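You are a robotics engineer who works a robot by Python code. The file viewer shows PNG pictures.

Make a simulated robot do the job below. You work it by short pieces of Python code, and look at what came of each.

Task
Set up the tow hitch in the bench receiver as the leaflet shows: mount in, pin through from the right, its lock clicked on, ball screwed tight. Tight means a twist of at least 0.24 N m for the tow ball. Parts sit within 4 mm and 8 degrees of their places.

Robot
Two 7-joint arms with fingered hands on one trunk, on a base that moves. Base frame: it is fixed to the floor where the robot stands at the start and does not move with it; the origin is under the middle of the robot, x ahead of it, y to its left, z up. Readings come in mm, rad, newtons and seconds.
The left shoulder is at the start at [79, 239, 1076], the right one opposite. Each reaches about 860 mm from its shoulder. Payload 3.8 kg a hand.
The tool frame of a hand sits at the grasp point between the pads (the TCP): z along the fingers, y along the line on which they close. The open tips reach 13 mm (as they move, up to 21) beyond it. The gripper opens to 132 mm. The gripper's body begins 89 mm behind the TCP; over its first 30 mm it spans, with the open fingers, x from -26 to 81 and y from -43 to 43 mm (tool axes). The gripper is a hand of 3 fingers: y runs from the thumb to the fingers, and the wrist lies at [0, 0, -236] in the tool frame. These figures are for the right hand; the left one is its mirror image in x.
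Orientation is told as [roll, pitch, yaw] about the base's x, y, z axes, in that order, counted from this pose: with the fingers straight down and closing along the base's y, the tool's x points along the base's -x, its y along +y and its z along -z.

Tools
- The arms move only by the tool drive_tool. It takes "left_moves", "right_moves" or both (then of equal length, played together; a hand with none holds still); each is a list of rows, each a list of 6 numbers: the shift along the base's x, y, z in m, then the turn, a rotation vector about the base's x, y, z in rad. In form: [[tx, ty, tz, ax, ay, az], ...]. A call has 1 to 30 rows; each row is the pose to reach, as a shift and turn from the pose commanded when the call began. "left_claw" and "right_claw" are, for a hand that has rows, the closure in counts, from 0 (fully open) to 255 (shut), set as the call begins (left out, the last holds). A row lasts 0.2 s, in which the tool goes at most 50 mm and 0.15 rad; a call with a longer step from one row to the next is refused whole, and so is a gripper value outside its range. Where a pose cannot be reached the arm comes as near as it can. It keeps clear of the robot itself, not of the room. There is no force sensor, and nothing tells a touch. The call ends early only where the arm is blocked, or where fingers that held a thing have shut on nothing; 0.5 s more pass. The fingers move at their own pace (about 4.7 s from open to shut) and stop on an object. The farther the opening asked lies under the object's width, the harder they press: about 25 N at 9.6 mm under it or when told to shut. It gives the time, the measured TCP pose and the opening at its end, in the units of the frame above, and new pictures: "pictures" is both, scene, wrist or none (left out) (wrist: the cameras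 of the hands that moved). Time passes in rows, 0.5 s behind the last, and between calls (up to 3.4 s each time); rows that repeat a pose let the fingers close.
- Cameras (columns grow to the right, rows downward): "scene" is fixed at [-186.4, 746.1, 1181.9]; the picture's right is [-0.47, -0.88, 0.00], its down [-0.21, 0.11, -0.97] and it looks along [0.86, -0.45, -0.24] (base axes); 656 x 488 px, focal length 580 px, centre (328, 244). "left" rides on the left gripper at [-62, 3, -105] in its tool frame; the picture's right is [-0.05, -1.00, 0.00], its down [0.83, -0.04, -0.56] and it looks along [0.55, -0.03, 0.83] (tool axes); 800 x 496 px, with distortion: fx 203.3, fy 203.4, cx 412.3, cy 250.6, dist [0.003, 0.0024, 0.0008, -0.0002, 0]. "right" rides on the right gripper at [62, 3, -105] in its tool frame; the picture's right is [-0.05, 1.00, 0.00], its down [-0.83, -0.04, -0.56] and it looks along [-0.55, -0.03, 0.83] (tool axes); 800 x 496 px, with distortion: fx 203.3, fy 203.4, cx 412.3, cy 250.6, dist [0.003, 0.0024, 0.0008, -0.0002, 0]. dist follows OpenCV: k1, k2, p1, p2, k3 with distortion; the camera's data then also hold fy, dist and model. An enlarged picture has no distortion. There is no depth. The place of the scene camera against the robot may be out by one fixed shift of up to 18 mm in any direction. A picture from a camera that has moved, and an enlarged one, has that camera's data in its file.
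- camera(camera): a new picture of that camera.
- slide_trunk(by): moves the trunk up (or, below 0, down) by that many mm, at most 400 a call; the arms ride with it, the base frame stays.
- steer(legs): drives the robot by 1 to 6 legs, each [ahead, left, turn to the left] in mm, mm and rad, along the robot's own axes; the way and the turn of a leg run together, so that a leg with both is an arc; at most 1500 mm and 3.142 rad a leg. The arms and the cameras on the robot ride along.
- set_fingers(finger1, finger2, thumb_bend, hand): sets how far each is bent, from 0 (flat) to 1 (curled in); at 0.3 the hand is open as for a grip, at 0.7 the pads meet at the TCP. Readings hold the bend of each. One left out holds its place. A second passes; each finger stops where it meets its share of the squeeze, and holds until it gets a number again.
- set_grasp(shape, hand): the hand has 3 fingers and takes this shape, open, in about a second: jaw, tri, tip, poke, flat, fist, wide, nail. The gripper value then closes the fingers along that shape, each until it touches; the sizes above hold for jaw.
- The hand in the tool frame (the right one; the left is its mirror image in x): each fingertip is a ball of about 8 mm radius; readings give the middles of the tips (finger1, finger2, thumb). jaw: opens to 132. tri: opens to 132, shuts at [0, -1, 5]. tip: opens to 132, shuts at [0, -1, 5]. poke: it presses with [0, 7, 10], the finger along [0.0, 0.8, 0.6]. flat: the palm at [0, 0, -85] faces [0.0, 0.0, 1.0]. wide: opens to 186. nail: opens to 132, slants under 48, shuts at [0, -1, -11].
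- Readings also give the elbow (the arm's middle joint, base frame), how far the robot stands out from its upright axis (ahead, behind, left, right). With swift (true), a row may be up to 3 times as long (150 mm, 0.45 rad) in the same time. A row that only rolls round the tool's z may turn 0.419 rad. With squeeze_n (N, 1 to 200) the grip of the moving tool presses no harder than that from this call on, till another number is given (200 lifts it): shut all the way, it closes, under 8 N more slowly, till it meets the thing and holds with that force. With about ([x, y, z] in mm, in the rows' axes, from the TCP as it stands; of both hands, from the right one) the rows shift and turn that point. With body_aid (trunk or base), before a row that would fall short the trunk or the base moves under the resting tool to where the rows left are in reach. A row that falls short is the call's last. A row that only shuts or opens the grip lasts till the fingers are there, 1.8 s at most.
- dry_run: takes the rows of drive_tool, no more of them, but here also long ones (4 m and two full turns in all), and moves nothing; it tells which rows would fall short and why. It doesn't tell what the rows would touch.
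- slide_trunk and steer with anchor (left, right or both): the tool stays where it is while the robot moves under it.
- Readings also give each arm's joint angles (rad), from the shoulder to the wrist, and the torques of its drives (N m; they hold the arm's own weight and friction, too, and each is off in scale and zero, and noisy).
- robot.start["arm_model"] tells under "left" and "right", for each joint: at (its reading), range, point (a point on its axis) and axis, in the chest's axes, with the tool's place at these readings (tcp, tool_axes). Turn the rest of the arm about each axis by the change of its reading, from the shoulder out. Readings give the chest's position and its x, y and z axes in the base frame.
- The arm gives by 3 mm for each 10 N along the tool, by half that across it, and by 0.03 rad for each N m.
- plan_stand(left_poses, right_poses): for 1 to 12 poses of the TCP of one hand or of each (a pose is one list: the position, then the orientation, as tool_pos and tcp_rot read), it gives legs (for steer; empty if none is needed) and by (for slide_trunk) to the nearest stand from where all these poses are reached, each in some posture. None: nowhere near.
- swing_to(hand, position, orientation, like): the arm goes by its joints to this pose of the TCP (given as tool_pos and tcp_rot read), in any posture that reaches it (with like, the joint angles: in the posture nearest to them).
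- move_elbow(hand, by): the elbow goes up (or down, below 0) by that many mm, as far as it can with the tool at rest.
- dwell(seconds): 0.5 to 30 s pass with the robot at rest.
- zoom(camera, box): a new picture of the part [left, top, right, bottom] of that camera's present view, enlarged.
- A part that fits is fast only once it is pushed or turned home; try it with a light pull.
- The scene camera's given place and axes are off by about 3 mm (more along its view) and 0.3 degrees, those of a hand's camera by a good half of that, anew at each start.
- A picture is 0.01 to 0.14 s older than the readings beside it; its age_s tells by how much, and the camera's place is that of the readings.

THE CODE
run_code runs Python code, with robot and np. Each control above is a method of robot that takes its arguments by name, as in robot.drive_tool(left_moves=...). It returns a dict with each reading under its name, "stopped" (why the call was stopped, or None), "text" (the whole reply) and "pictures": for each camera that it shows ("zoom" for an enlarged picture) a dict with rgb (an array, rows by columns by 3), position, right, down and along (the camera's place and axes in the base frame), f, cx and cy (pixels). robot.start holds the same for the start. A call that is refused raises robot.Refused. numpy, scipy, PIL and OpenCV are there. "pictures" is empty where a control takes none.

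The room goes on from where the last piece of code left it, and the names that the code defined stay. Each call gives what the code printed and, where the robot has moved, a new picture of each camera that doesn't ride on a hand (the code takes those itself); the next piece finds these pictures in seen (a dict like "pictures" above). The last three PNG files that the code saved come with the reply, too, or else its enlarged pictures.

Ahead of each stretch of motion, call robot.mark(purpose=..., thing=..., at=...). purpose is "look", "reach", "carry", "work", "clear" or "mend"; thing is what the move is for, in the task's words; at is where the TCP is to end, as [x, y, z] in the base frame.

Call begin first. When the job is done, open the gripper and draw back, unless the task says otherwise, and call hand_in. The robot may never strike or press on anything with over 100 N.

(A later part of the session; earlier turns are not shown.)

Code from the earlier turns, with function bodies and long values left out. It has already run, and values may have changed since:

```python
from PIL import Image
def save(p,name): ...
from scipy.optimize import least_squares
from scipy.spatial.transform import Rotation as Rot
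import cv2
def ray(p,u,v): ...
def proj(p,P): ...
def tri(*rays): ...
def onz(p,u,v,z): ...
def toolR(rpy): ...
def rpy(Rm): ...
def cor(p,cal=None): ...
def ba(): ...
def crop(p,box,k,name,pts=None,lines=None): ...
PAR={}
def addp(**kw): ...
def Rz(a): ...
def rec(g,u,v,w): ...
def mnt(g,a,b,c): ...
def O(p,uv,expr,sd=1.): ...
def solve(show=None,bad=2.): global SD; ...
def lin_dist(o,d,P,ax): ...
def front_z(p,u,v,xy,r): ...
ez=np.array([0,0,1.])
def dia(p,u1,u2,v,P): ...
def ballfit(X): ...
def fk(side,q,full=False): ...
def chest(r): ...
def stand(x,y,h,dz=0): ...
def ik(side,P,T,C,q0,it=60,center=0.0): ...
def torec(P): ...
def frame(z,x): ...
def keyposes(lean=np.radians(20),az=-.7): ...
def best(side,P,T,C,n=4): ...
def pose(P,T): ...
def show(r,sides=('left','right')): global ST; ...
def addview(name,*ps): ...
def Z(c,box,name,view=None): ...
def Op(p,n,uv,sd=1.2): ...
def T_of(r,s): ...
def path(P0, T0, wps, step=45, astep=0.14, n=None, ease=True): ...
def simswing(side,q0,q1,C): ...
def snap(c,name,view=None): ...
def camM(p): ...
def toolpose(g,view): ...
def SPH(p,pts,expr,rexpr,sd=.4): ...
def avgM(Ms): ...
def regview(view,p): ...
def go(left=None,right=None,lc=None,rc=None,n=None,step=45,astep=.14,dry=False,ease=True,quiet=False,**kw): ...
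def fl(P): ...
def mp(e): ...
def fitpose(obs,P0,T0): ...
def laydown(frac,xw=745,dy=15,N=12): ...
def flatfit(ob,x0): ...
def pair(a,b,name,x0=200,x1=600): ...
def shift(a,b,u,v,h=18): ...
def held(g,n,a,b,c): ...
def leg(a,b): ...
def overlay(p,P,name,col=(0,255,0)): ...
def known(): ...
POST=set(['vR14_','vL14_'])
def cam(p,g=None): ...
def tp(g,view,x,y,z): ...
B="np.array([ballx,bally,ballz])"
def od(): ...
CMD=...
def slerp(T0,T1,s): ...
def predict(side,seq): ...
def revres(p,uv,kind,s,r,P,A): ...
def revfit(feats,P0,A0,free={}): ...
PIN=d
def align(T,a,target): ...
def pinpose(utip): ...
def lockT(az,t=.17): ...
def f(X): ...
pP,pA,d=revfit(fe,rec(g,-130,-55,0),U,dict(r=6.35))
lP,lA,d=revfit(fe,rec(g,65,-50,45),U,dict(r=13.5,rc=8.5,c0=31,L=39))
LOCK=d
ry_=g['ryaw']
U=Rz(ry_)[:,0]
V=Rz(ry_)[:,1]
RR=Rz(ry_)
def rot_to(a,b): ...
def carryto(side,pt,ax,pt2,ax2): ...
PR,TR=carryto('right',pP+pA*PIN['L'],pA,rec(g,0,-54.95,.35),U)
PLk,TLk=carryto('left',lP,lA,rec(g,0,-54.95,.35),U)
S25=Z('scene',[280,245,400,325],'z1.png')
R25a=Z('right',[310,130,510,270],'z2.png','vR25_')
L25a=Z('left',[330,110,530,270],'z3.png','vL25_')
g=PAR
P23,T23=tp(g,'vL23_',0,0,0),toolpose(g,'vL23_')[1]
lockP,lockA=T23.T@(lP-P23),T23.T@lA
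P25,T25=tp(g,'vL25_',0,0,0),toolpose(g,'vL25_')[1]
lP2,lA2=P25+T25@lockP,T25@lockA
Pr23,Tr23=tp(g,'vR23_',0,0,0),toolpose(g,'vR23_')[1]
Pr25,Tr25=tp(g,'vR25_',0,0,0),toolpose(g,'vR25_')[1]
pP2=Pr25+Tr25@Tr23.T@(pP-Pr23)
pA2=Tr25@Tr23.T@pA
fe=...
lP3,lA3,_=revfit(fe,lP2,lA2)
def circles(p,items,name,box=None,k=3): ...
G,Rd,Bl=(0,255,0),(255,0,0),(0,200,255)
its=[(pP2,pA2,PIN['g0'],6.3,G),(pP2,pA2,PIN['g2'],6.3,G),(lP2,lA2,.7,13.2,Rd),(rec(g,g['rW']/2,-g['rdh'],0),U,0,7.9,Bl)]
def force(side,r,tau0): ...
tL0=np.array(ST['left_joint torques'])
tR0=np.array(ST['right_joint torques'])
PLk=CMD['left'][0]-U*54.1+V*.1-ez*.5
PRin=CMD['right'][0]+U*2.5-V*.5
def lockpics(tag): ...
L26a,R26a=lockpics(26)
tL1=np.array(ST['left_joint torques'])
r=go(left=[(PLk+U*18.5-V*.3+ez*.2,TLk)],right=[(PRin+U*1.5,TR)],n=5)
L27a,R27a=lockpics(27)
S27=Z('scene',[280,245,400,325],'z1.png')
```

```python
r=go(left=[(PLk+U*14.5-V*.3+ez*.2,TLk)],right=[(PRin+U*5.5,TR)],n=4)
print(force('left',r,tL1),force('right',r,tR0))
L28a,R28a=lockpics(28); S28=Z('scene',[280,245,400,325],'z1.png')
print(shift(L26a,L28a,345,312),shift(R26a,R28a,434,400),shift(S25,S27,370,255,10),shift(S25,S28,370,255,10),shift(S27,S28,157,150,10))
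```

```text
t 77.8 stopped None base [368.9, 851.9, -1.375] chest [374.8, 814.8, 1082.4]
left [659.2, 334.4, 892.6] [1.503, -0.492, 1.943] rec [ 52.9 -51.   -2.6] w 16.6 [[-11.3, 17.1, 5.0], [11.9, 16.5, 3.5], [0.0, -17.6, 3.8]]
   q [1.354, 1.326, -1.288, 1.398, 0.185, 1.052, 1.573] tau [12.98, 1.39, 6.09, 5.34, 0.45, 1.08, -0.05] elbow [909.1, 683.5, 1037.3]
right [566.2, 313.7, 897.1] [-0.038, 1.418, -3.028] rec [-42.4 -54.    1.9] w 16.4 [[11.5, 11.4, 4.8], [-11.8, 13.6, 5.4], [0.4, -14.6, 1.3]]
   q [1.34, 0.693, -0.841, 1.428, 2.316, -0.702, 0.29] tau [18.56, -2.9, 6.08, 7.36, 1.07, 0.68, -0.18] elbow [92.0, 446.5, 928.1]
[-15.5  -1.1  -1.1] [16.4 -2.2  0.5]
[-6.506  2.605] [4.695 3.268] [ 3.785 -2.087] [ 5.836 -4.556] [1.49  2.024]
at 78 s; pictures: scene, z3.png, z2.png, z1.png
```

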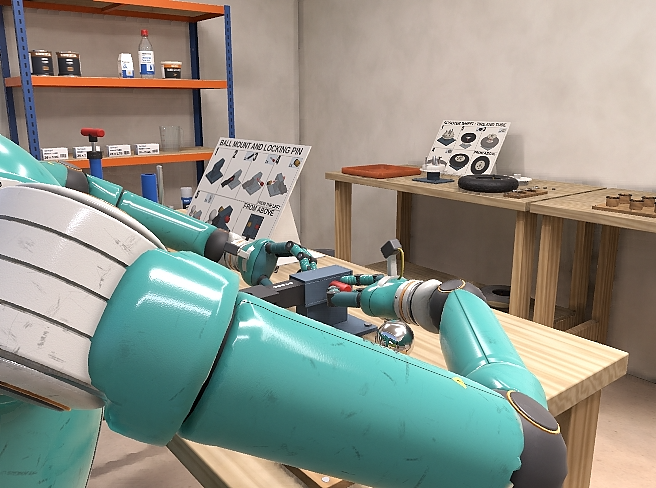

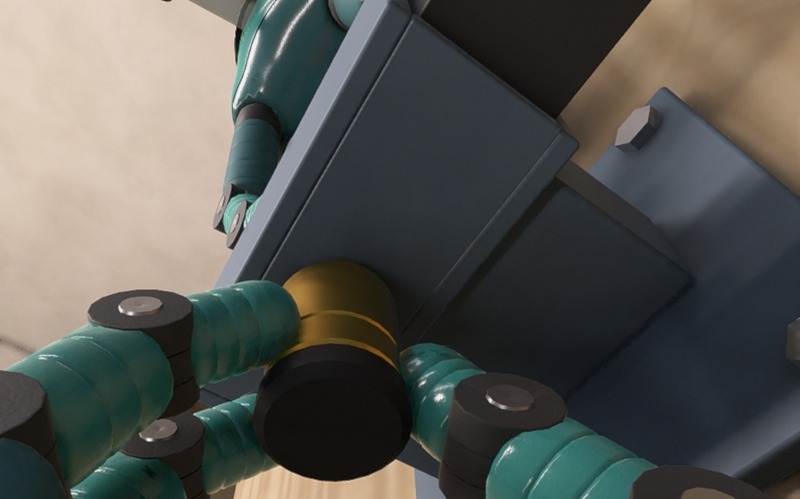

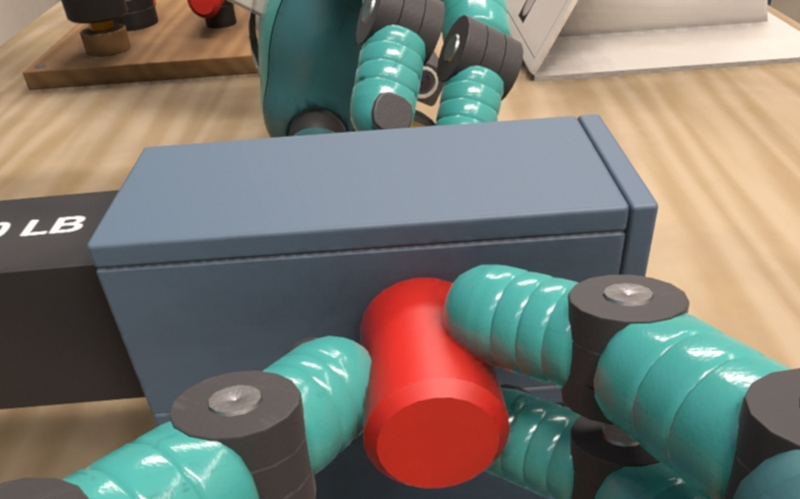

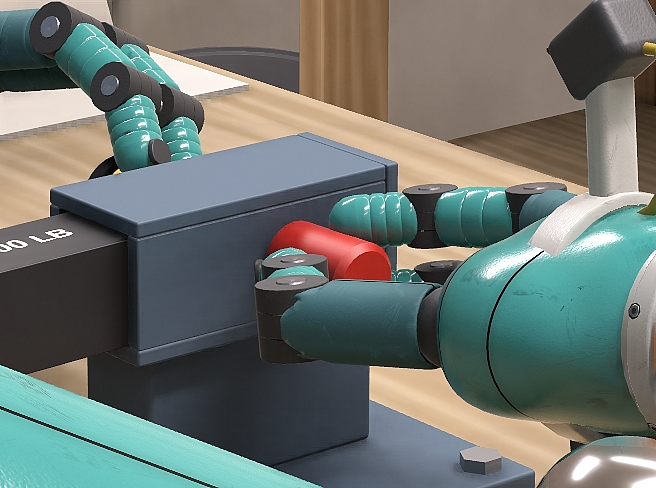

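```python
POST.update(['vL28_','vR28_']); addview('vL28_',L28a); addview('vR28_',R28a); regview('vL28_',L28a); regview('vR28_',R28a)
def pnp(p,obs):
    v=p['view']
    def f(X):
        gg=dict(PAR); gg.update({f'{v}{i}':X[i] for i in range(6)}); c=cam(p,gg); env=dict(gg); env['g']=gg
        return np.concatenate([X[:3]/.7,X[3:]/.002]+[(proj(c,eval(e,globals(),env))[0]-uv)/1.2 for uv,e in obs])
    s=least_squares(f,np.zeros(6),x_scale='jac'); PAR.update({f'{v}{i}':s.x[i] for i in range(6)}); print('pnp',s.fun.round(1))
pnp(L28a,[((580,145),'rec(g,rW/2,0,-rH/2)'),((633,126.5),'rec(g,k1u,k1v,kw)'),((666,86),'rec(g,-pW/2,pF,zt-rz+pT)')])
pnp(R28a,[((88,244),'rec(g,-rW/2,0,rH/2)'),((144,147.5),'rec(g,rW/2,0,rH/2)'),((658,203.5),'rec(g,-rW/2,-rL-rt,rH/2)'),((596,114.5),'rec(g,rW/2,-rL-rt,rH/2)')])
Pq,Tq=tp(g,'vL28_',0,0,0),toolpose(g,'vL28_')[1]; print('lock face (no slip)',torec(Pq+Tq@lockP))
Pq,Tq=tp(g,'vR28_',0,0,0),toolpose(g,'vR28_')[1]; print('pin head (no slip)',torec(Pq+Tq@Tr23.T@(pP+pA*PIN['hl']-Pr23)))
r=go(left=[(PLk+U*28.5-V*.3+ez*.2,TLk)],right=[(PRin-U*2.5,TR)],n=5)
print(force('left',r,tL1),force('right',r,tR0))
L29a,R29a=lockpics(29); S29=Z('scene',[280,245,400,325],'z1.png')
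print(shift(L28a,L29a,580,145),shift(L26a,L29a,345,312))
```

```text
pnp [-0.4 -2.7 -0.5  0.6 -1.3 -1.1  1.3 -1.   0.7  0.4 -3.  -0.2]
pnp [ 1.1  0.1 -0.2  0.3  1.   0.2 -0.4  0.6  0.6 -0.3 -0.9  0.1  1.4 -0.5]
lock face (no slip) [ 22.911 -54.602  -0.909]
pin head (no slip) [-21.722 -56.196   0.126]
t 79.0 stopped None base [368.8, 851.8, -1.375] chest [375.5, 814.5, 1082.6]
left [660.9, 334.6, 893.6] [1.508, -0.493, 1.927] rec [ 54.6 -51.2  -1.6] w 16.5 [[-12.6, 16.1, 5.2], [12.1, 16.4, 5.6], [0.0, -17.6, 3.8]]
   q [1.354, 1.328, -1.285, 1.389, 0.182, 1.075, 1.58] tau [10.15, 12.49, 5.39, -1.4, 0.71, 1.04, 0.01] elbow [909.1, 683.5, 1037.3]
right [564.1, 314.6, 897.0] [-0.043, 1.424, -3.028] rec [-44.3 -52.7   1.8] w 16.8 [[11.7, 12.4, 4.7], [-11.8, 13.6, 5.4], [0.4, -14.6, 1.3]]
   q [1.335, 0.691, -0.834, 1.428, 2.318, -0.707, 0.284] tau [16.6, 4.99, 7.97, 5.16, 0.96, 0.07, -0.15] elbow [88.2, 447.6, 927.1]
[8.3 1.6 1.3] [-2.3  0.7  2.3]
[-5.419  2.197] [ 0.049 -0.649]
at 79 s; pictures: scene, z3.png, z2.png, z1.png
```

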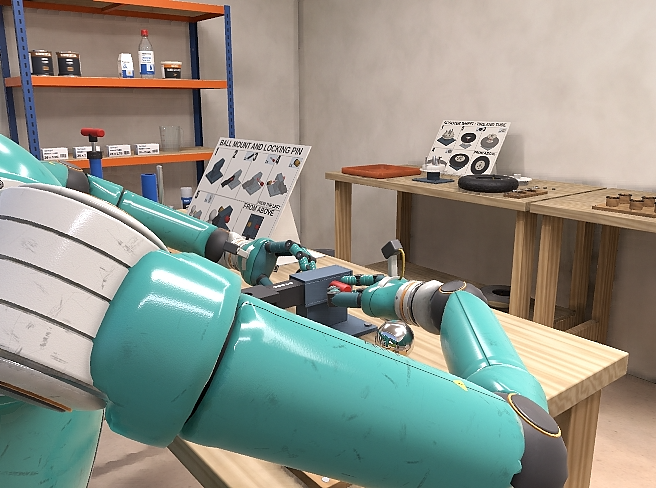

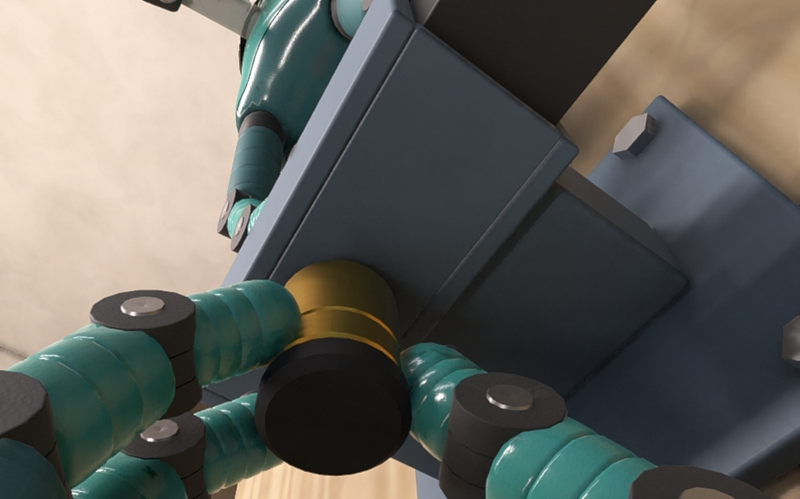

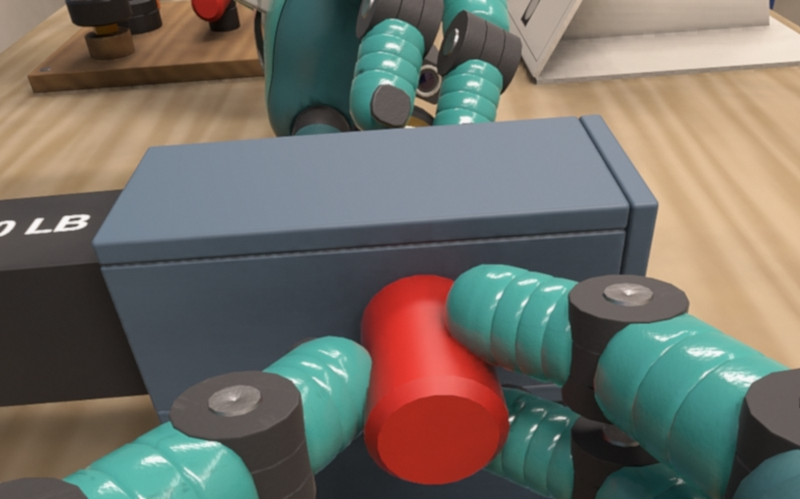

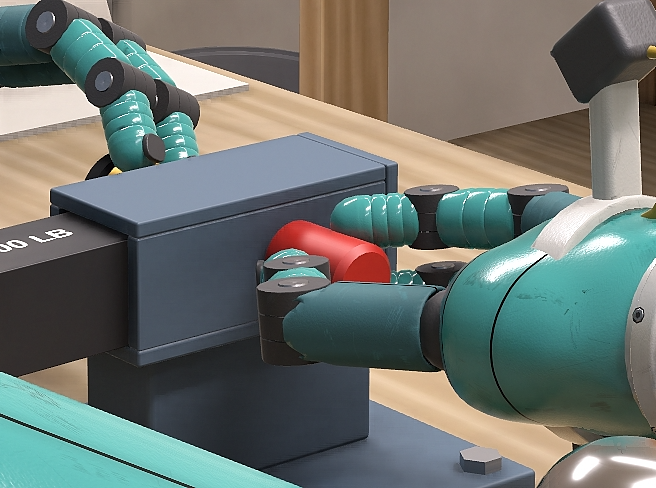

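```python
Bc=np.array([g['ballx'],g['bally'],g['ballz']])
def Tdown(az): return frame(-ez,Rz(ry_+np.radians(az))[:,0])
Tb=Tdown(100); Gb=Bc-Tb@[0,.7,4.4-2.5]-od()
def handpts(side,w):
    sx=1 if side=='right' else -1; y=w/2+8
    S=[([x,s*(y+dy),z],r_) for x,s in ((12,1),(-12,1),(0,-1)) for dy,z,r_ in ((0,5,9),(13,-12,13),(25,-42,15))]
    S+=[([0,yy,-105],30) for yy in (-15,15)]+[([0,0,z],36) for z in (-135,-165,-200,-236)]+[([sx*72,0,-115],24),([-sx*42,0,-128],20)]
    return np.array([s[0] for s in S]),np.array([s[1] for s in S])
def sweep(side,wps,w,obst):
    pts,rr=handpts(side,w); P0,T0=CMD[side]; out=[]
    for row in path(P0,T0,wps):
        P=P0+np.array(row[:3])*1000; T=Rot.from_rotvec(row[3:]).as_matrix()@T0; X=P+pts@T.T
        out.append([round(float((np.linalg.norm(X-c,axis=1)-rr-r_).min())) for c,r_ in obst]+[round(float((X[:,2]-rr).min()-821))])
    print(out)
P,T=CMD['right']
wr=[(P-U*28+ez*3,TR),(rec(g,-120,-55,65),slerp(TR,Tb,.22)),(rec(g,-228,10,88),slerp(TR,Tb,.75)),(Gb+ez*42,Tb)]
wl=[(CMD['left'][0]+U*30,TLk),(rec(g,140,25,45),TLk)]
sweep('right',wr,62,[(Bc,23.6),(rec(g,-42,-55,0),12)])
Hh=held(g,'hs',g['mh'],0,g['mS']/2)
rows=predict('right',wr+[(Gb,Tb),(Gb+ez*60,Tb),(Hh+ez*95,Tdown(250)),(Hh+ez*46,Tdown(250))])
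go(left=wl,right=wr,dry=True)
```

```text
[[25, 21, 36], [27, 28, 40], [34, 36, 50], [47, 44, 67], [58, 55, 90], [65, 68, 113], [60, 78, 120], [52, 87, 122], [47, 97, 125], [45, 107, 128], [38, 118, 130], [35, 129, 133], [32, 140, 135], [31, 149, 137], [32, 156, 138], [34, 160, 139], [34, 163, 137], [32, 164, 133], [30, 164, 128], [28, 165, 124], [26, 165, 119], [23, 166, 115]]
[-71. -52.   5.] [ 1.3   0.75 -0.8   1.46  2.34 -0.74  0.27] 0.0 elbow [-507.  176.   34.] wrist [-305.  -45.   40.]
[-120.  -55.   65.] [ 1.57  0.82 -0.82  1.28  2.31 -1.21  0.12] 0.0 elbow [-502.  140.  115.] wrist [-332. -102.  157.]
[-228.   10.   88.] [ 1.88  0.97 -0.96  1.51  1.98 -1.74 -0.32] 0.0 elbow [-516.  138.  215.] wrist [-299.  -47.  306.]
[-251.   35.   55.] [ 1.91  1.01 -1.04  1.85  1.72 -1.78 -0.45] 0.0 elbow [-523.  142.  226.] wrist [-251.   35.  291.]
[-251.   35.   13.] [ 1.84  1.01 -1.08  1.88  1.64 -1.71 -0.45] 0.0 elbow [-527.  143.  205.] wrist [-251.   35.  249.]
[-251.   35.   73.] [ 1.94  1.01 -1.03  1.83  1.74 -1.81 -0.45] 0.0 elbow [-521.  142.  235.] wrist [-251.   35.  309.]
[  0.  92. 108.] [ 2.19  0.29 -1.01  1.36  1.65 -1.88 -2.79] 0.0 elbow [-283.  119.  252.] wrist [  0.  92. 344.]
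[ 0. 92. 59.] [ 2.11  0.29 -1.06  1.42  1.59 -1.81 -2.77] 0.0 elbow [-289.  114.  223.] wrist [  0.  92. 295.]
22 every row is in reach
left fingertips at the last pose, as now bent (base frame): [[725.0, 427.0, 960.0], [732.0, 407.0, 949.0], [726.0, 433.0, 926.0]]
right fingertips at the last pose, as now bent (base frame): [[352.0, 377.0, 945.0], [362.0, 355.0, 945.0], [331.0, 356.0, 948.0]]
at 79 s; pictures: scene
```

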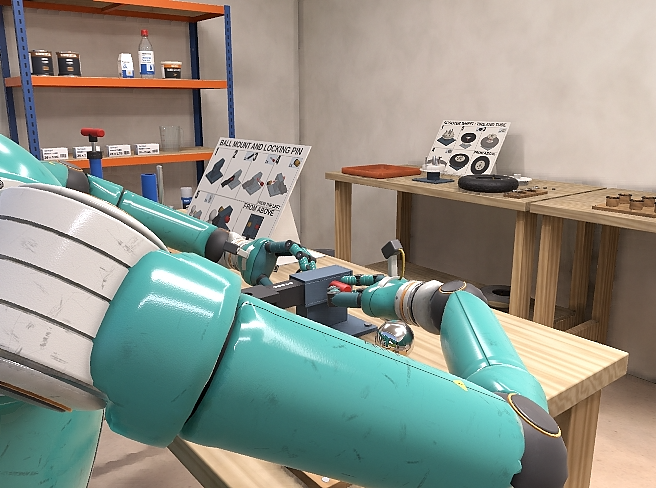

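```python
robot.mark(purpose='clear',thing='pin and lock',at=fl(CMD['right'][0]))
dl=-U*4.2/1000
r=robot.drive_tool(left_moves=[[*map(float,dl),0,0,0]]*4,right_moves=[[0,0,0,0,0,0]]*4,left_claw=178,right_claw=130); CMD['left'][0]=CMD['left'][0]+dl*1000; show(r)
assert r['left_gripper_width']>32 and r['right_gripper_width']>28
robot.mark(purpose='reach',thing='tow ball',at=fl(Gb))
wl=[(CMD['left'][0]+U*32,TLk),(rec(g,140,25,45),TLk)]
r=go(left=wl,right=wr)
POST.update(['vL30_','vR30_'])
L30=snap('left','l.png','vL30_'); R30a=Z('right',[310,130,510,270],'z2.png','vR30_'); S30=Z('scene',[270,255,440,400],'z1.png'); regview('vR30_',R30a); regview('vL30_',L30)
```

```text
t 80.2 stopped None base [368.9, 851.9, -1.375] chest [376.3, 815.2, 1082.5]
left [660.6, 336.1, 894.6] [1.504, -0.489, 1.935] rec [ 54.5 -49.6  -0.6] w 38.9 [[-12.3, 28.4, 5.8], [12.3, 28.0, 5.3], [0.2, -28.7, 3.9]]
   q [1.367, 1.326, -1.314, 1.388, 0.197, 1.073, 1.562] tau [11.83, 9.22, 5.45, 0.39, 0.73, 0.49, -0.03] elbow [908.8, 678.5, 1041.5]
right [566.3, 315.5, 898.8] [-0.035, 1.426, -3.018] rec [-41.9 -52.3   3.6] w 62.1 [[12.2, 39.4, 4.8], [-12.0, 38.3, 5.4], [-0.4, -40.3, 4.0]]
   q [1.332, 0.688, -0.834, 1.424, 2.318, -0.709, 0.279] tau [15.14, 5.88, 7.1, 3.77, 0.63, 0.03, -0.14] elbow [87.4, 446.7, 927.9]
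t 85.2 stopped None base [368.9, 851.9, -1.375] chest [374.9, 814.1, 1083.4]
left [730.8, 425.6, 941.0] [1.504, -0.489, 1.935] rec [140.2  25.2  45.8] w 38.8 [[-12.3, 28.4, 5.8], [12.3, 28.0, 5.3], [0.2, -28.7, 3.9]]
   q [1.246, 1.658, -1.272, 1.587, 0.267, 1.216, 1.525] tau [7.9, 9.84, 5.45, -0.28, 0.67, 0.59, -0.02] elbow [937.6, 763.5, 1098.9]
right [345.1, 360.7, 950.8] [-0.001, -0.003, -1.213] rec [-250.8   33.5   55.6] w 64.1 [[11.7, 39.3, 4.9], [-12.2, 40.5, 4.4], [0.1, -41.1, 3.9]]
   q [1.916, 1.009, -1.049, 1.847, 1.716, -1.777, -0.447] tau [14.41, 4.77, 6.78, -0.27, 0.17, -0.28, -0.11] elbow [58.9, 417.3, 1120.7]
at 85 s; pictures: scene, l.png, z2.png, z1.png
```

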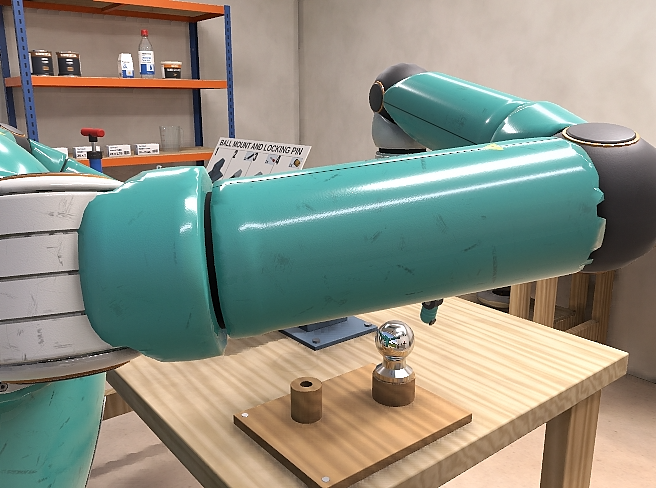

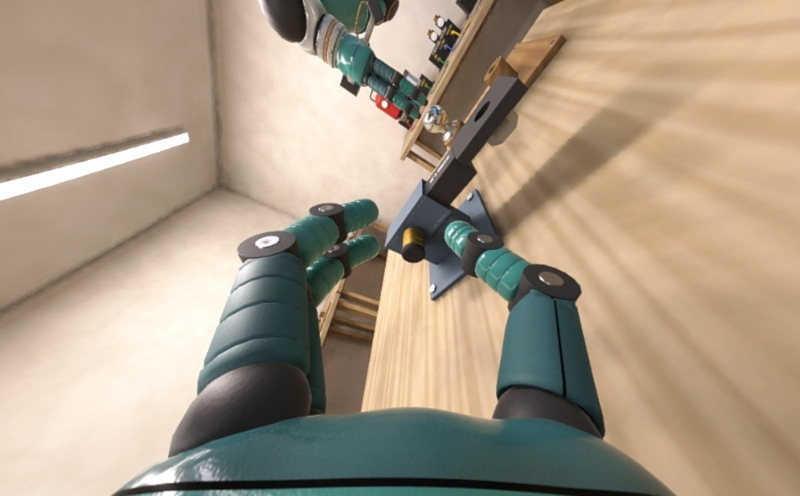

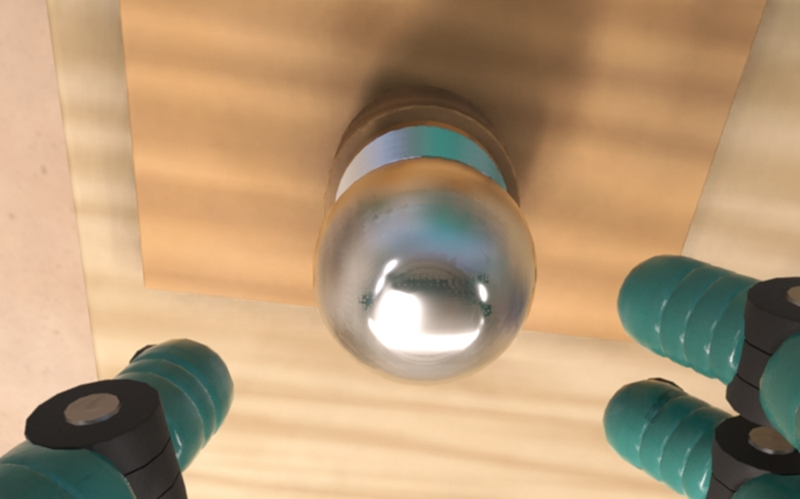

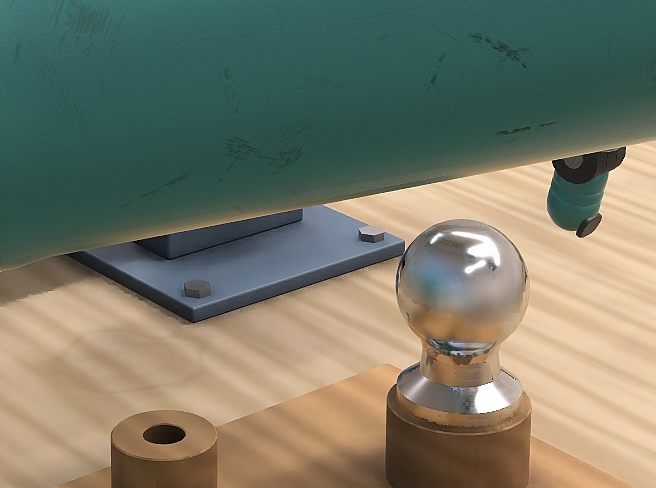

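```python
L30a=Z('left',[370,170,520,305],'z1.png','vL30_'); L30b=Z('left',[410,60,560,200],'z3.png','vL30_')
def sphfit(obs,P0,r):
    f=lambda X:[np.linalg.norm(np.cross(X-o,d))-r for p,uv in obs for o,d in [ray(cam(p),*uv)]]
    s=least_squares(f,P0); print(s.fun.round(2)); return s.x
Bm=sphfit([(R30a,uv) for uv in ((314,270),(537,268),(426,156),(427,381))],Bc,g['ballr'])
Pt,Tt=tp(g,'vR30_',0,0,0),toolpose(g,'vR30_')[1]; print(Bm-Bc,'ball in tool',Tt.T@(Bm-Pt),'wanted',Tb.T@(Bc-od()-Gb)+[0,0,42])
```

```text
[ 0.16  0.17 -0.17 -0.16]
[-0.56   0.346 -0.679] ball in tool [ 2.689  1.6   45.407] wanted [-0.   0.7 43.9]
at 85 s; pictures: z1.png, z3.png
```

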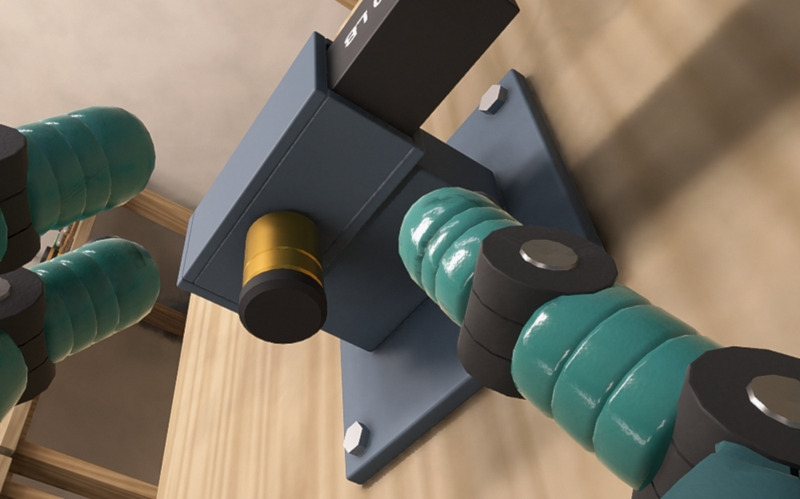

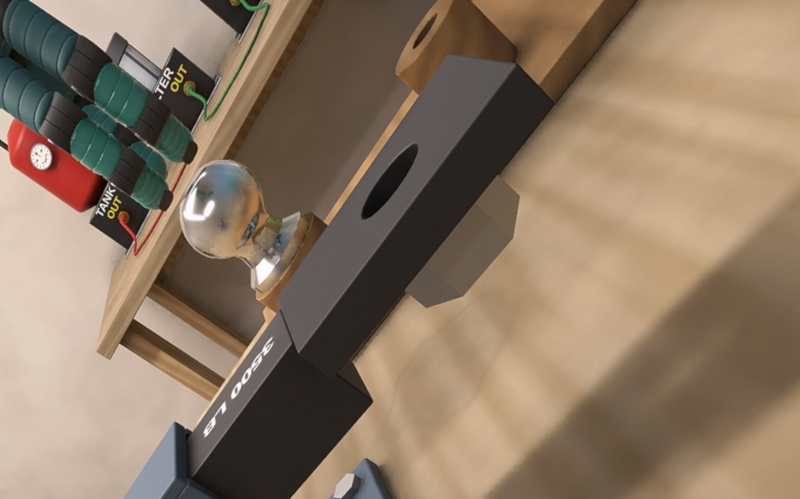

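```python
Gb=CMD['right'][0]+Tb@[2.3,.8,43.0]
robot.mark(purpose='reach',thing='tow ball',at=fl(Gb))
r=go(right=[(Gb,Tb)],n=4); tRb=np.array(r['right_joint torques'])
R31a=Z('right',[310,130,510,310],None)
r=go(right=[(Gb,Tb)],rc=255,n=1)
R32a=Z('right',[310,130,510,310],None)
assert 35<r['right_gripper_width']<48
robot.mark(purpose='carry',thing='tow ball',at=fl(Hh+ez*60))
r=go(right=[(Gb+ez*45,Tb)],n=5)
POST.add('vR33_'); R33a=Z('right',[310,130,510,310],None,'vR33_'); regview('vR33_',R33a); S33=Z('scene',[345,275,445,385],'z1.png'); L33=Z('left',[370,70,500,160],'z3.png','vL30_')
Image.fromarray(np.hstack([p['rgb'][:,230:570] for p in (R31a,R32a,R33a)])).save('z2.png')
```

```text
t 86.5 stopped None base [368.9, 851.9, -1.375] chest [375.0, 813.9, 1083.4]
right [345.9, 364.0, 907.7] [-0.001, 0.003, -1.214] rec [-249.4   36.6   12.5] w 64.1 [[11.7, 39.3, 4.9], [-12.2, 40.5, 4.4], [0.1, -41.1, 3.9]]
   q [1.84, 1.0, -1.077, 1.888, 1.644, -1.717, -0.431] tau [14.36, 5.64, 7.22, 0.7, 0.03, -0.11, -0.15] elbow [52.6, 417.6, 1097.5]
t 89.0 stopped None base [368.9, 851.9, -1.375] chest [375.0, 813.6, 1083.3]
right [345.6, 365.1, 906.5] [-0.001, 0.003, -1.214] rec [-249.5   37.7   11.3] w 38.2 [[11.9, 25.5, 5.2], [-12.0, 26.3, 5.0], [-0.3, -28.1, 4.4]]
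   q [1.838, 1.002, -1.079, 1.89, 1.642, -1.716, -0.429] tau [16.98, 5.35, 8.82, 0.28, 0.15, -0.16, -0.21] elbow [55.6, 414.5, 1098.6]
t 91.2 stopped None base [368.9, 851.9, -1.375] chest [375.3, 813.3, 1082.8]
right [346.6, 363.1, 951.9] [-0.001, 0.003, -1.214] rec [-248.9   35.6   56.7] w 37.9 [[11.9, 25.5, 5.2], [-11.8, 27.2, 5.4], [-0.3, -28.1, 4.4]]
   q [1.909, 1.005, -1.031, 1.852, 1.716, -1.791, -0.436] tau [16.83, 5.29, 8.85, -0.29, 0.05, -0.12, -0.16] elbow [59.1, 419.4, 1120.7]
at 91 s; pictures: scene, z1.png, z3.png, z2.png
```

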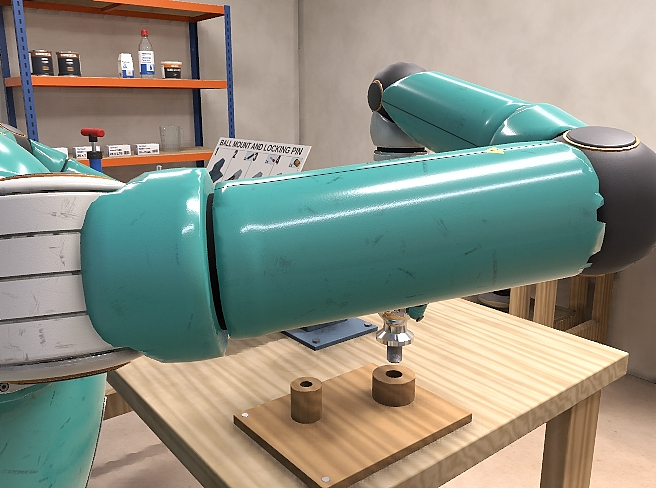

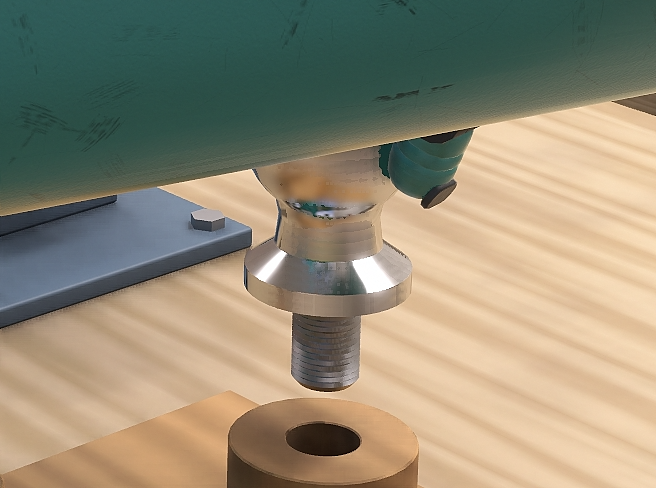

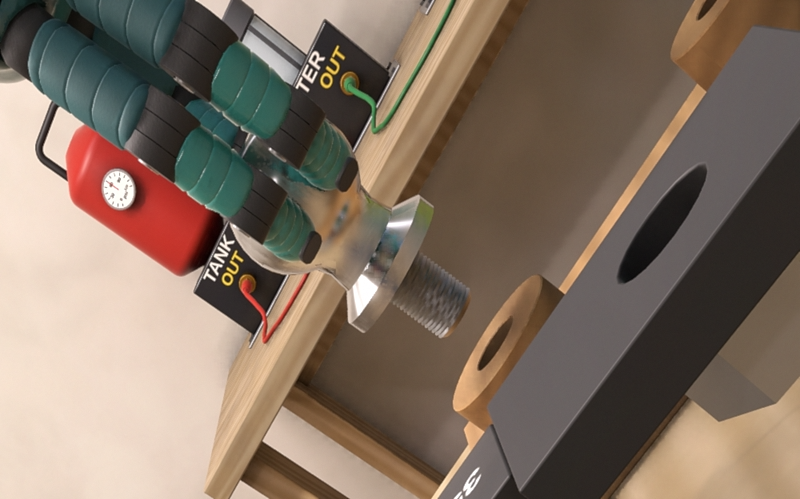

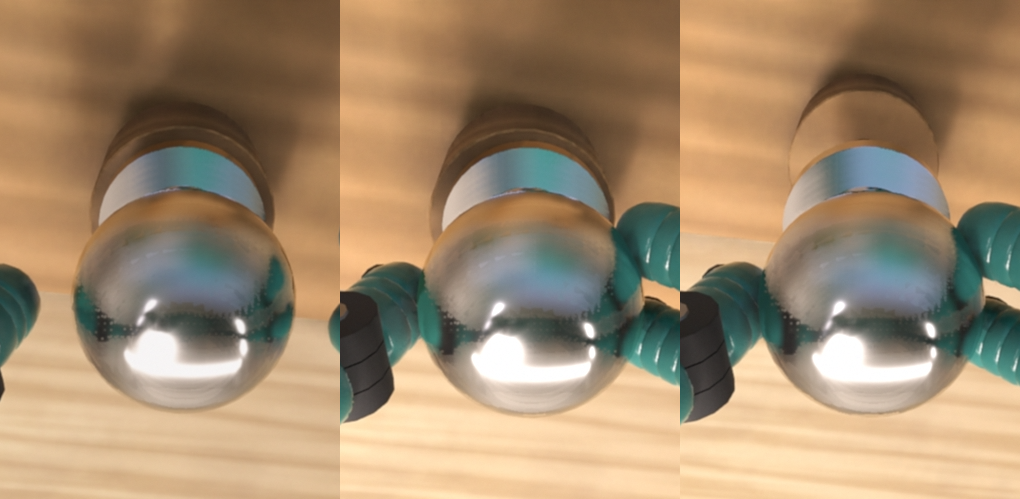

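```python
for uv,e in [((314,30),'-rW/2,0,rH/2'),((319,85),'rW/2,0,rH/2'),((423.5,152.5),'rW/2,0,-rH/2'),((489.5,98),'k1u,k1v,kw'),((353.5,437.5),'k4u,k4v,kw'),((176,284),'rW/2,-rL-rt,rH/2')]: O(L30a,uv,f'rec(g,{e})',1.3)
addp(htu=(0.,1),htv=49.3,htw=-1.,hta=(-.02,.01),htb=(0.,.007),htc=(0.,.015))
for uv,e in [((389.5,181),'mh,0,mS/2'),((448,54),'mPL,mPW/2,mS/2'),((516,62.5),'mPL,-mPW/2,mS/2'),((555,102),'mPL,-mPW/2,mS/2-mPT'),((298,354),'0,-mPW/2,mS/2'),((277.5,296),'0,mPW/2,mS/2'),((333,378),'0,-mPW/2,mS/2-mPT'),((373,401.5),'0,-mS/2,-mS/2')]: O(L30b,uv,f"held(g,'ht',{e})",1.2)
SPH(L30b,[(179,212),(224,159.5),(220,259)],B,'ballr',.8)
solve(show=['ht','vL30']); g=PAR
Hh=held(g,'ht',g['mh'],0,g['mS']/2); Ha=held(g,'ht',g['mh'],0,g['mS']/2-1)-Hh; print('hole',torec(Hh),RR.T@Ha)
# axis coordinate: 0 at the collar's underside, + downward
fe=[(S33,(292,320),'side',5,'r'),(S33,(361,322),'side',5,'r'),(S33,(290.5,368),'side',22,'r'),(S33,(359.5,370),'side',22,'r'),(S33,(325,391.5),'rim','L',8),(S33,(327,317),'rim',0,'R'),(S33,(244,275),'side',-3,'R'),(S33,(412,278),'side',-3,'R'),(S33,(328,295),'rim','h','R'),
(L33,(422,253),'side',3,'r'),(L33,(466,285.5),'side',22,'r'),(L33,(394,303.5),'side',3,'r'),(L33,(437,336),'side',22,'r'),(L33,(428,200),'side',-3,'R'),(L33,(355,328),'side',-3,'R')]
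bP,bA,BALL=revfit(fe,Bc+ez*0,-ez,dict(r=9.4,R=22.5,L=28,h=-6)); print(torec(bP),RR.T@bA,BALL)
Pt,Tt=tp(g,'vR33_',0,0,0),toolpose(g,'vR33_')[1]; print('collar in tool',Tt.T@(bP-Pt),Tt.T@bA,'vs cmd',Tb.T@(bP-od()-CMD['right'][0]))
```

```text
cost 149.50041169504064 n 518
vL30_0=0.02771±0.38, vL30_1=-0.7167±0.38, vL30_2=0.1662±0.43, vL30_3=0.002033±0.0013, vL30_4=0.0006586±0.0014, vL30_5=-0.0006751±0.0016, htu=0.3691±0.64, htv=49.88±0.27, htw=-1.443±0.35, hta=-0.01608±0.0038, htb=0.001042±0.0046, htc=-0.001768±0.0047
  res rec(g,rW/2,0,rH/2) [319.  85.] [-2.14   0.968]
hole [ 0.46  92.309 13.64 ] [-0.001 -0.016 -1.   ]
res [-0.   0.1  0.3  0.2 -0.   0.  -0.5 -0.5 -0.  -0.4  0.  -0.6  0.1  0.7  0.7 -0.1  0.  -0.1 -0. ]
sd [0.296 0.173 0.623 0.021 0.01  0.117 0.164 0.68  0.395]
[-250.086   35.979   12.65 ] [-0.009  0.007 -1.   ] {'r': np.float64(9.249863297717864), 'R': np.float64(22.57966971891268), 'L': np.float64(27.69690709279524), 'h': np.float64(-6.141697687986582)}
collar in tool [ 0.886 -0.763 43.93 ] [ 0.005 -0.006  1.   ] vs cmd [-1.854 -0.215 44.622]
at 91 s; pictures: none, as the robot has not moved
```

```python
AX=RR@np.array([0,-.018,-1]); AX/=np.linalg.norm(AX)
def Tax(az): return frame(AX,Rz(ry_+np.radians(az))[:,0])
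Hh=rec(g,.4,92.2,13.5)
AZ0=252
Ph=Hh-AX*81-od()
wr=[(rec(g,-150,58,92),Tdown(160)),(Ph,Tax(AZ0))]
go(right=wr,dry=True)
r=go(right=wr)
POST.update(['vR34_','vL34_'])
R34=snap('right','r.png','vR34_'); R34a=Z('right',[310,100,510,310],'z2.png','vR34_'); regview('vR34_',R34); L34=Z('left',[395,50,545,170],'z3.png','vL34_')
```

```text
26 every row is in reach
right fingertips at the last pose, as now bent (base frame): [[554.0, 457.0, 985.0], [556.0, 481.0, 984.0], [609.0, 462.0, 986.0]]
t 96.8 stopped None base [368.9, 851.9, -1.375] chest [376.9, 814.1, 1085.0]
right [580.7, 467.2, 989.3] [0.0, 0.013, 1.445] rec [ 0.4 94.1 94.3] w 38.5 [[11.9, 25.5, 5.2], [-11.9, 25.7, 4.9], [-0.3, -28.1, 4.4]]
   q [2.232, 0.33, -1.136, 1.4, 1.724, -1.768, -2.808] tau [17.57, 7.54, 8.91, -0.03, 0.04, -0.14, -0.1] elbow [288.7, 438.7, 1162.9]
at 97 s; pictures: scene, r.png, z2.png, z3.png
```

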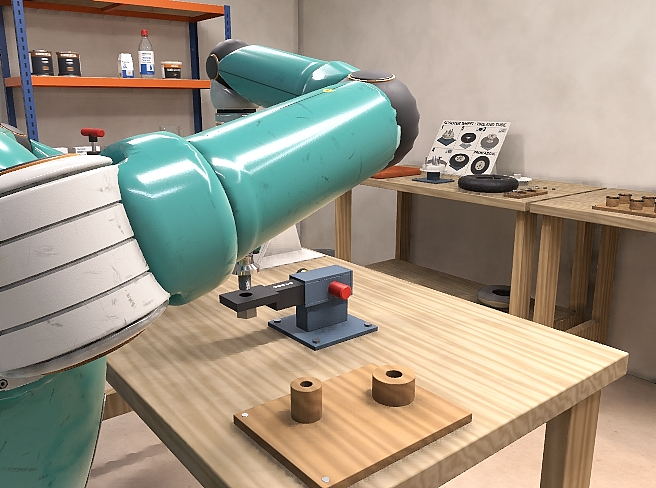

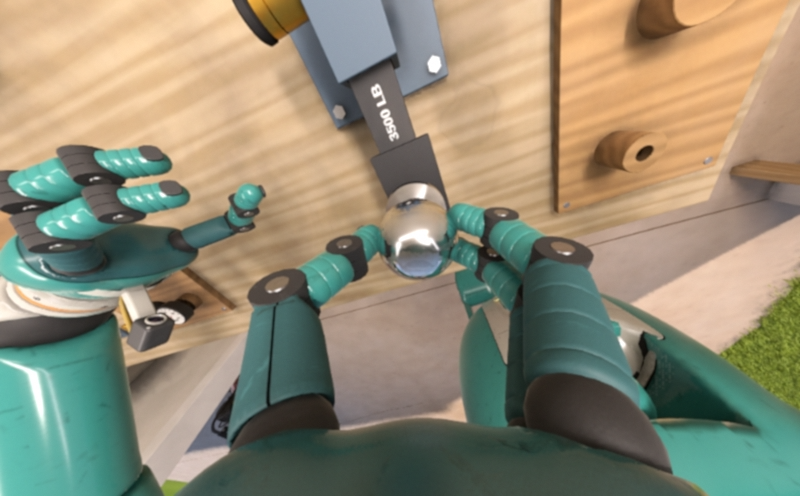

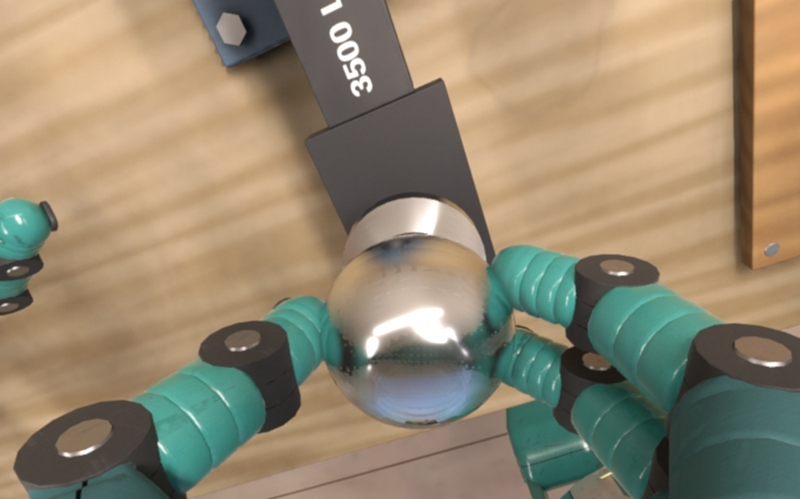

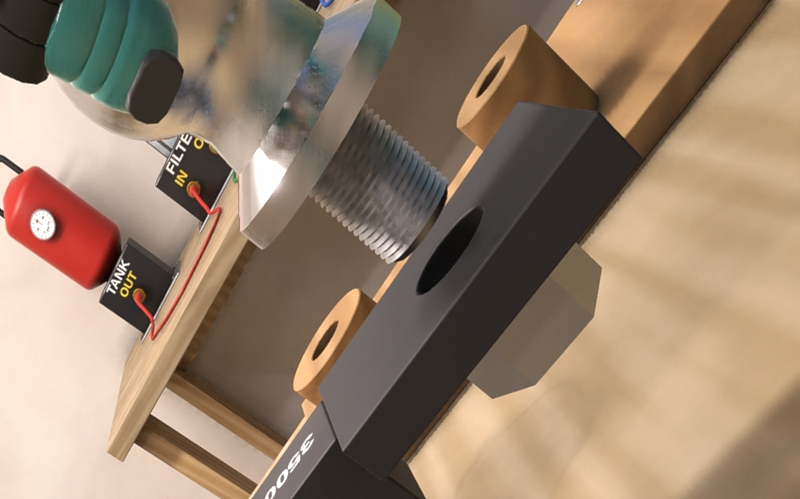

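```python
S34=Z('scene',[205,245,295,325],None); crop(S34,(130,50,440,400),3,'z1.png'); crop(L34,(230,0,660,340),2,'z2.png'); S34p=Z('scene',[280,255,370,315],'z3.png')
```

```text
at 97 s; pictures: z1.png, z2.png, z3.png
```

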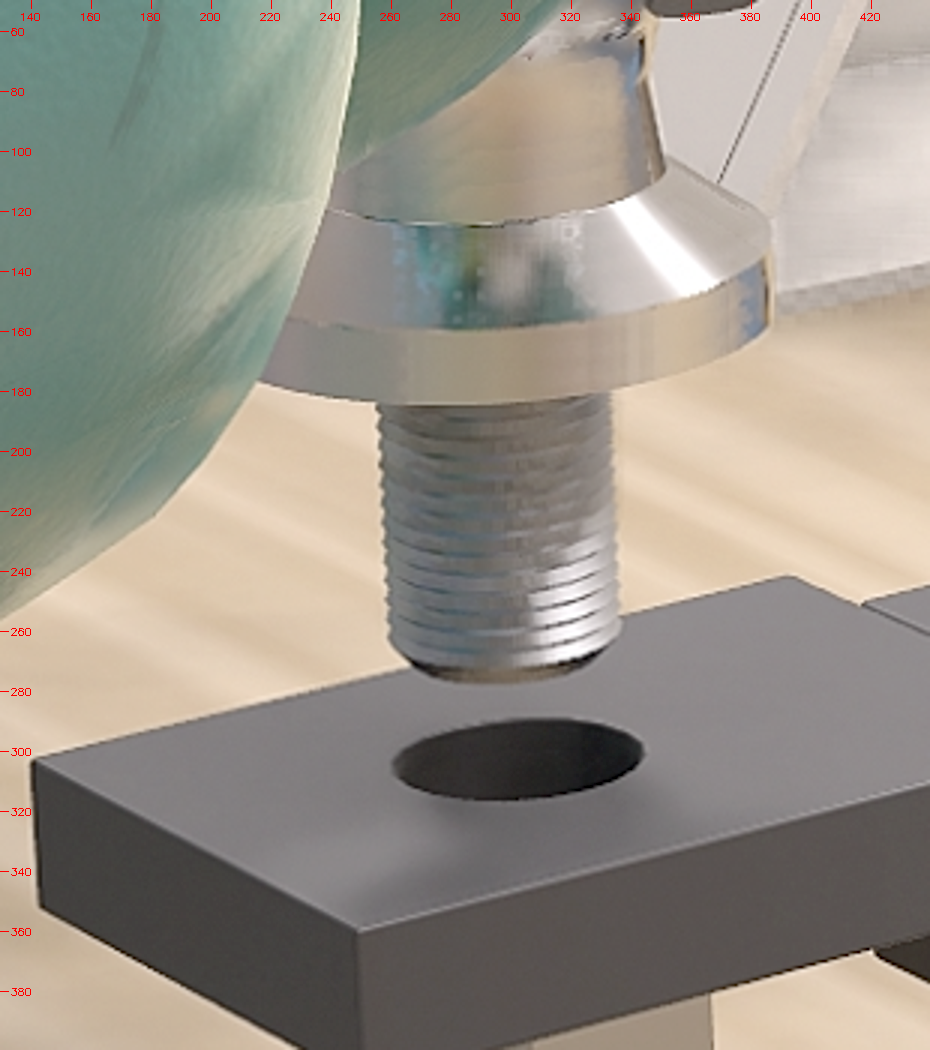

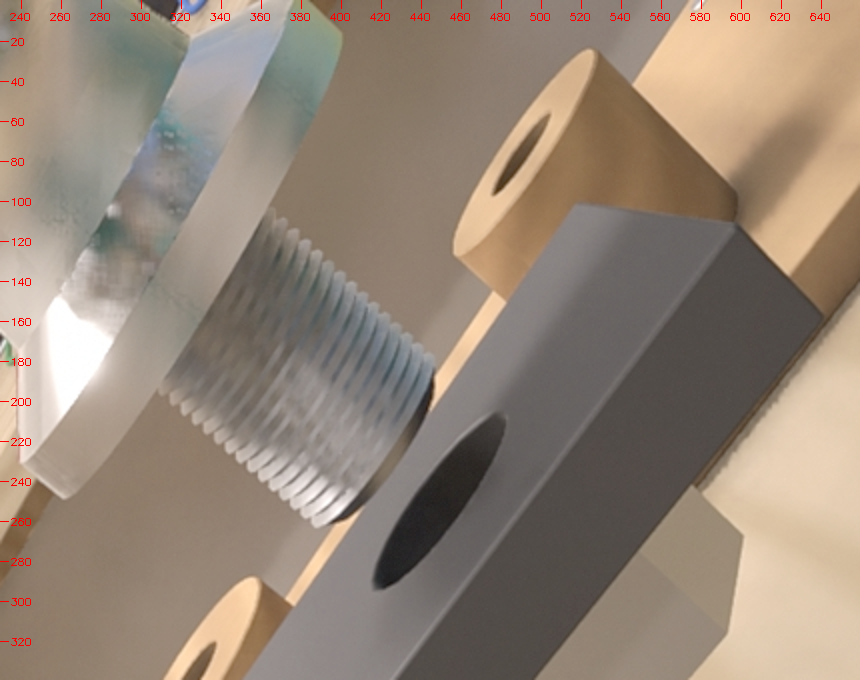

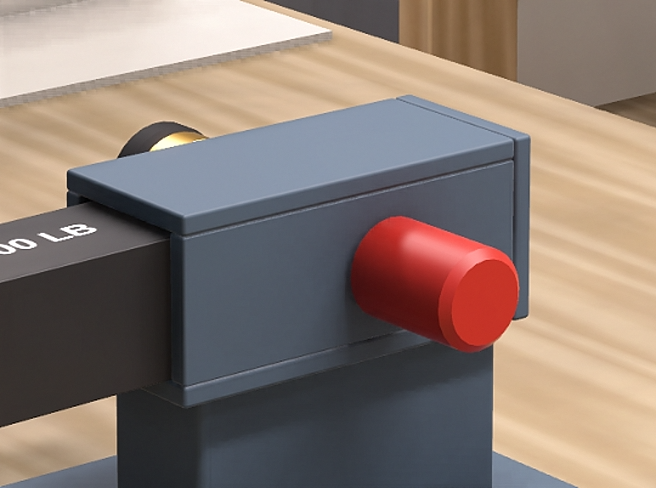

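```python
for uv,e in [((302.5,302.3),'mh,0,mS/2'),((139.7,302.7),'mPL,-mPW/2,mS/2'),((249,359.7),'mPL,mPW/2,mS/2'),((393.5,240.5),'0,-mPW/2,mS/2'),((143,352),'mPL,-mPW/2,mS/2-mPT')]: O(S34,uv,f"held(g,'ht',{e})",.6)
for uv,e in [((449.3,249.5),'mh,0,mS/2'),((518.5,100.5),'mPL,mPW/2,mS/2'),((597.5,110.5),'mPL,-mPW/2,mS/2'),((642,157),'mPL,-mPW/2,mS/2-mPT'),((344,450),'0,-mPW/2,mS/2'),((384,478),'0,-mPW/2,mS/2-mPT')]: O(L34,uv,f"held(g,'ht',{e})",1)
for uv,e in [((304.5,140),'0,-mPW/2,mS/2'),((443,81),'0,mPW/2,mS/2')]: O(R34a,uv,f"held(g,'ht',{e})",1.5)
O(R34a,(230,29.5),'rec(g,k3u,k3v,kw)',1.2); O(R34,(434,65),'rec(g,k1u,k1v,kw)',.7)
solve(show=['ht','vL34','vR34']); g=PAR
Hh=held(g,'ht',g['mh'],0,g['mS']/2); Ha=held(g,'ht',g['mh'],0,g['mS']/2-1)-Hh; print('hole',torec(Hh),RR.T@Ha, proj(cam(S34),Hh),proj(cam(L34),Hh))
fe=[(S34,(255,188),'side',7,'r'),(S34,(334,186),'side',7,'r'),(S34,(258.7,258),'side',24,'r'),(S34,(336.5,256),'side',24,'r'),(S34,(298,277.3),'rim','L',7.8),(S34,(290,184),'rim',0,'R'),(S34,(388.5,145),'side',-3,'R'),(S34,(290,160),'rim','h','R'),(S34,(220,177.5),'rim',0,'R'),(S34,(370,171),'rim',0,'R'),
(L34,(372,108),'side',3,'r'),(L34,(445,176.5),'side',25,'r'),(L34,(315.5,200),'side',3,'r'),(L34,(387,262),'side',25,'r'),(L34,(250,240),'side',-3,'R'),(L34,(392,6),'side',-3,'R'),(L34,(340,150),'rim',0,'R'),(L34,(424,229),'rim','L',7.8)]
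bP,bA,BALL=revfit(fe,Hh+ez*37,-ez,dict(r=9.4,R=22.5,L=27.7,h=-6)); tipB=bP+bA*BALL['L']; print('collar',torec(bP),'tip',torec(tipB),RR.T@bA,BALL)
Pt,Tt=tp(g,'vR34_',0,0,0),toolpose(g,'vR34_')[1]; print('collar in tool',Tt.T@(bP-Pt),Tt.T@bA,'tcp',torec(Pt),'cmd',torec(CMD['right'][0]),RR.T@Tt[:,2])
Bm=sphfit([(R34a,uv) for uv in ((326,335),(515,330),(420,236),(420,428))],Pt,g['ballr']); print('ball in tool',Tt.T@(Bm-Pt),torec(Bm))
```

```text
cost 154.27433733286375 n 548
htu=-0.04655±0.25, htv=49.84±0.16, htw=-1.585±0.16, hta=-0.01671±0.0019, htb=0.001741±0.0025, htc=0.0006761±0.0022, vR34_0=-0.06665±0.4, vR34_1=-0.2988±0.41, vR34_2=-0.1766±0.45, vR34_3=0.001172±0.0016, vR34_4=0.0004596±0.0017, vR34_5=1.217e-05±0.0018, vL34_0=-0.03797±0.37, vL34_1=-0.2222±0.38, vL34_2=-0.3657±0.39, vL34_3=0.001484±0.0015, vL34_4=-0.0001187±0.0016, vL34_5=0.0002154±0.0016
  res rec(g,rW/2,0,rH/2) [319.  85.] [-2.187  0.995]
hole [-0.048 92.232 13.475] [-0.002 -0.017 -1.   ] [[302.557 302.73 ]] [[449.59  249.343]]
res [ 0.8 -0.2  0.3 -0.5  2.4 -0.6 -0.8  0.  -0.6  0.7 -0.2 -1.2 -0.1  1.   0.6  0.4  0.4 -2.1 -0.1  0.  -0.2  0. ]
sd [0.253 0.101 0.135 0.006 0.006 0.092 0.157 0.213 0.294]
collar [ 0.955 92.667 49.854] tip [ 0.93  92.447 22.88 ] [-0.001 -0.008 -1.   ] {'r': np.float64(9.232599908459637), 'R': np.float64(22.613957091839712), 'L': np.float64(26.974968114978886), 'h': np.float64(-5.9240067025771985)}
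collar in tool [ 0.073  0.217 44.952] [-0.008  0.002  1.   ] tcp [ 1.231 93.389 94.8  ] cmd [-0.55  93.71  94.487] [-0.001 -0.016 -1.   ]
[-0.17 -0.17  0.16  0.16]
ball in tool [-1.246  1.33   1.637] [ 0.353 94.961 93.138]
at 97 s; pictures: none, as the robot has not moved
```

```python
tRh=np.array(ST['right_joint torques'])
Ph=CMD['right'][0]-U*.95
robot.mark(purpose='carry',thing='tow ball',at=fl(Ph+AX*23))
r=go(right=[(Ph+AX*5,Tax(AZ0)),(Ph+AX*15,Tax(AZ0))],n=5); print(force('right',r,tRh))
def ballpics():
    a=Z('left',[395,50,545,170],'z2.png','vL34_'); b=Z('scene',[205,245,295,325],'z1.png'); return a,b
L35,S35=ballpics()
```

```text
t 98.2 stopped None base [368.9, 851.9, -1.375] chest [376.9, 814.1, 1085.0]
right [581.7, 464.3, 975.1] [-0.003, 0.015, 1.442] rec [ 0.9 91.1 80.1] w 38.5 [[11.9, 25.5, 5.2], [-11.9, 25.7, 4.9], [-0.3, -28.1, 4.4]]
   q [2.206, 0.33, -1.148, 1.417, 1.702, -1.749, -2.803] tau [17.77, 6.74, 8.75, -0.28, -0.1, -0.16, -0.15] elbow [288.5, 437.3, 1155.9]
[ 0.1 -0.5 -0.4]
at 98 s; pictures: scene, z2.png, z1.png
```

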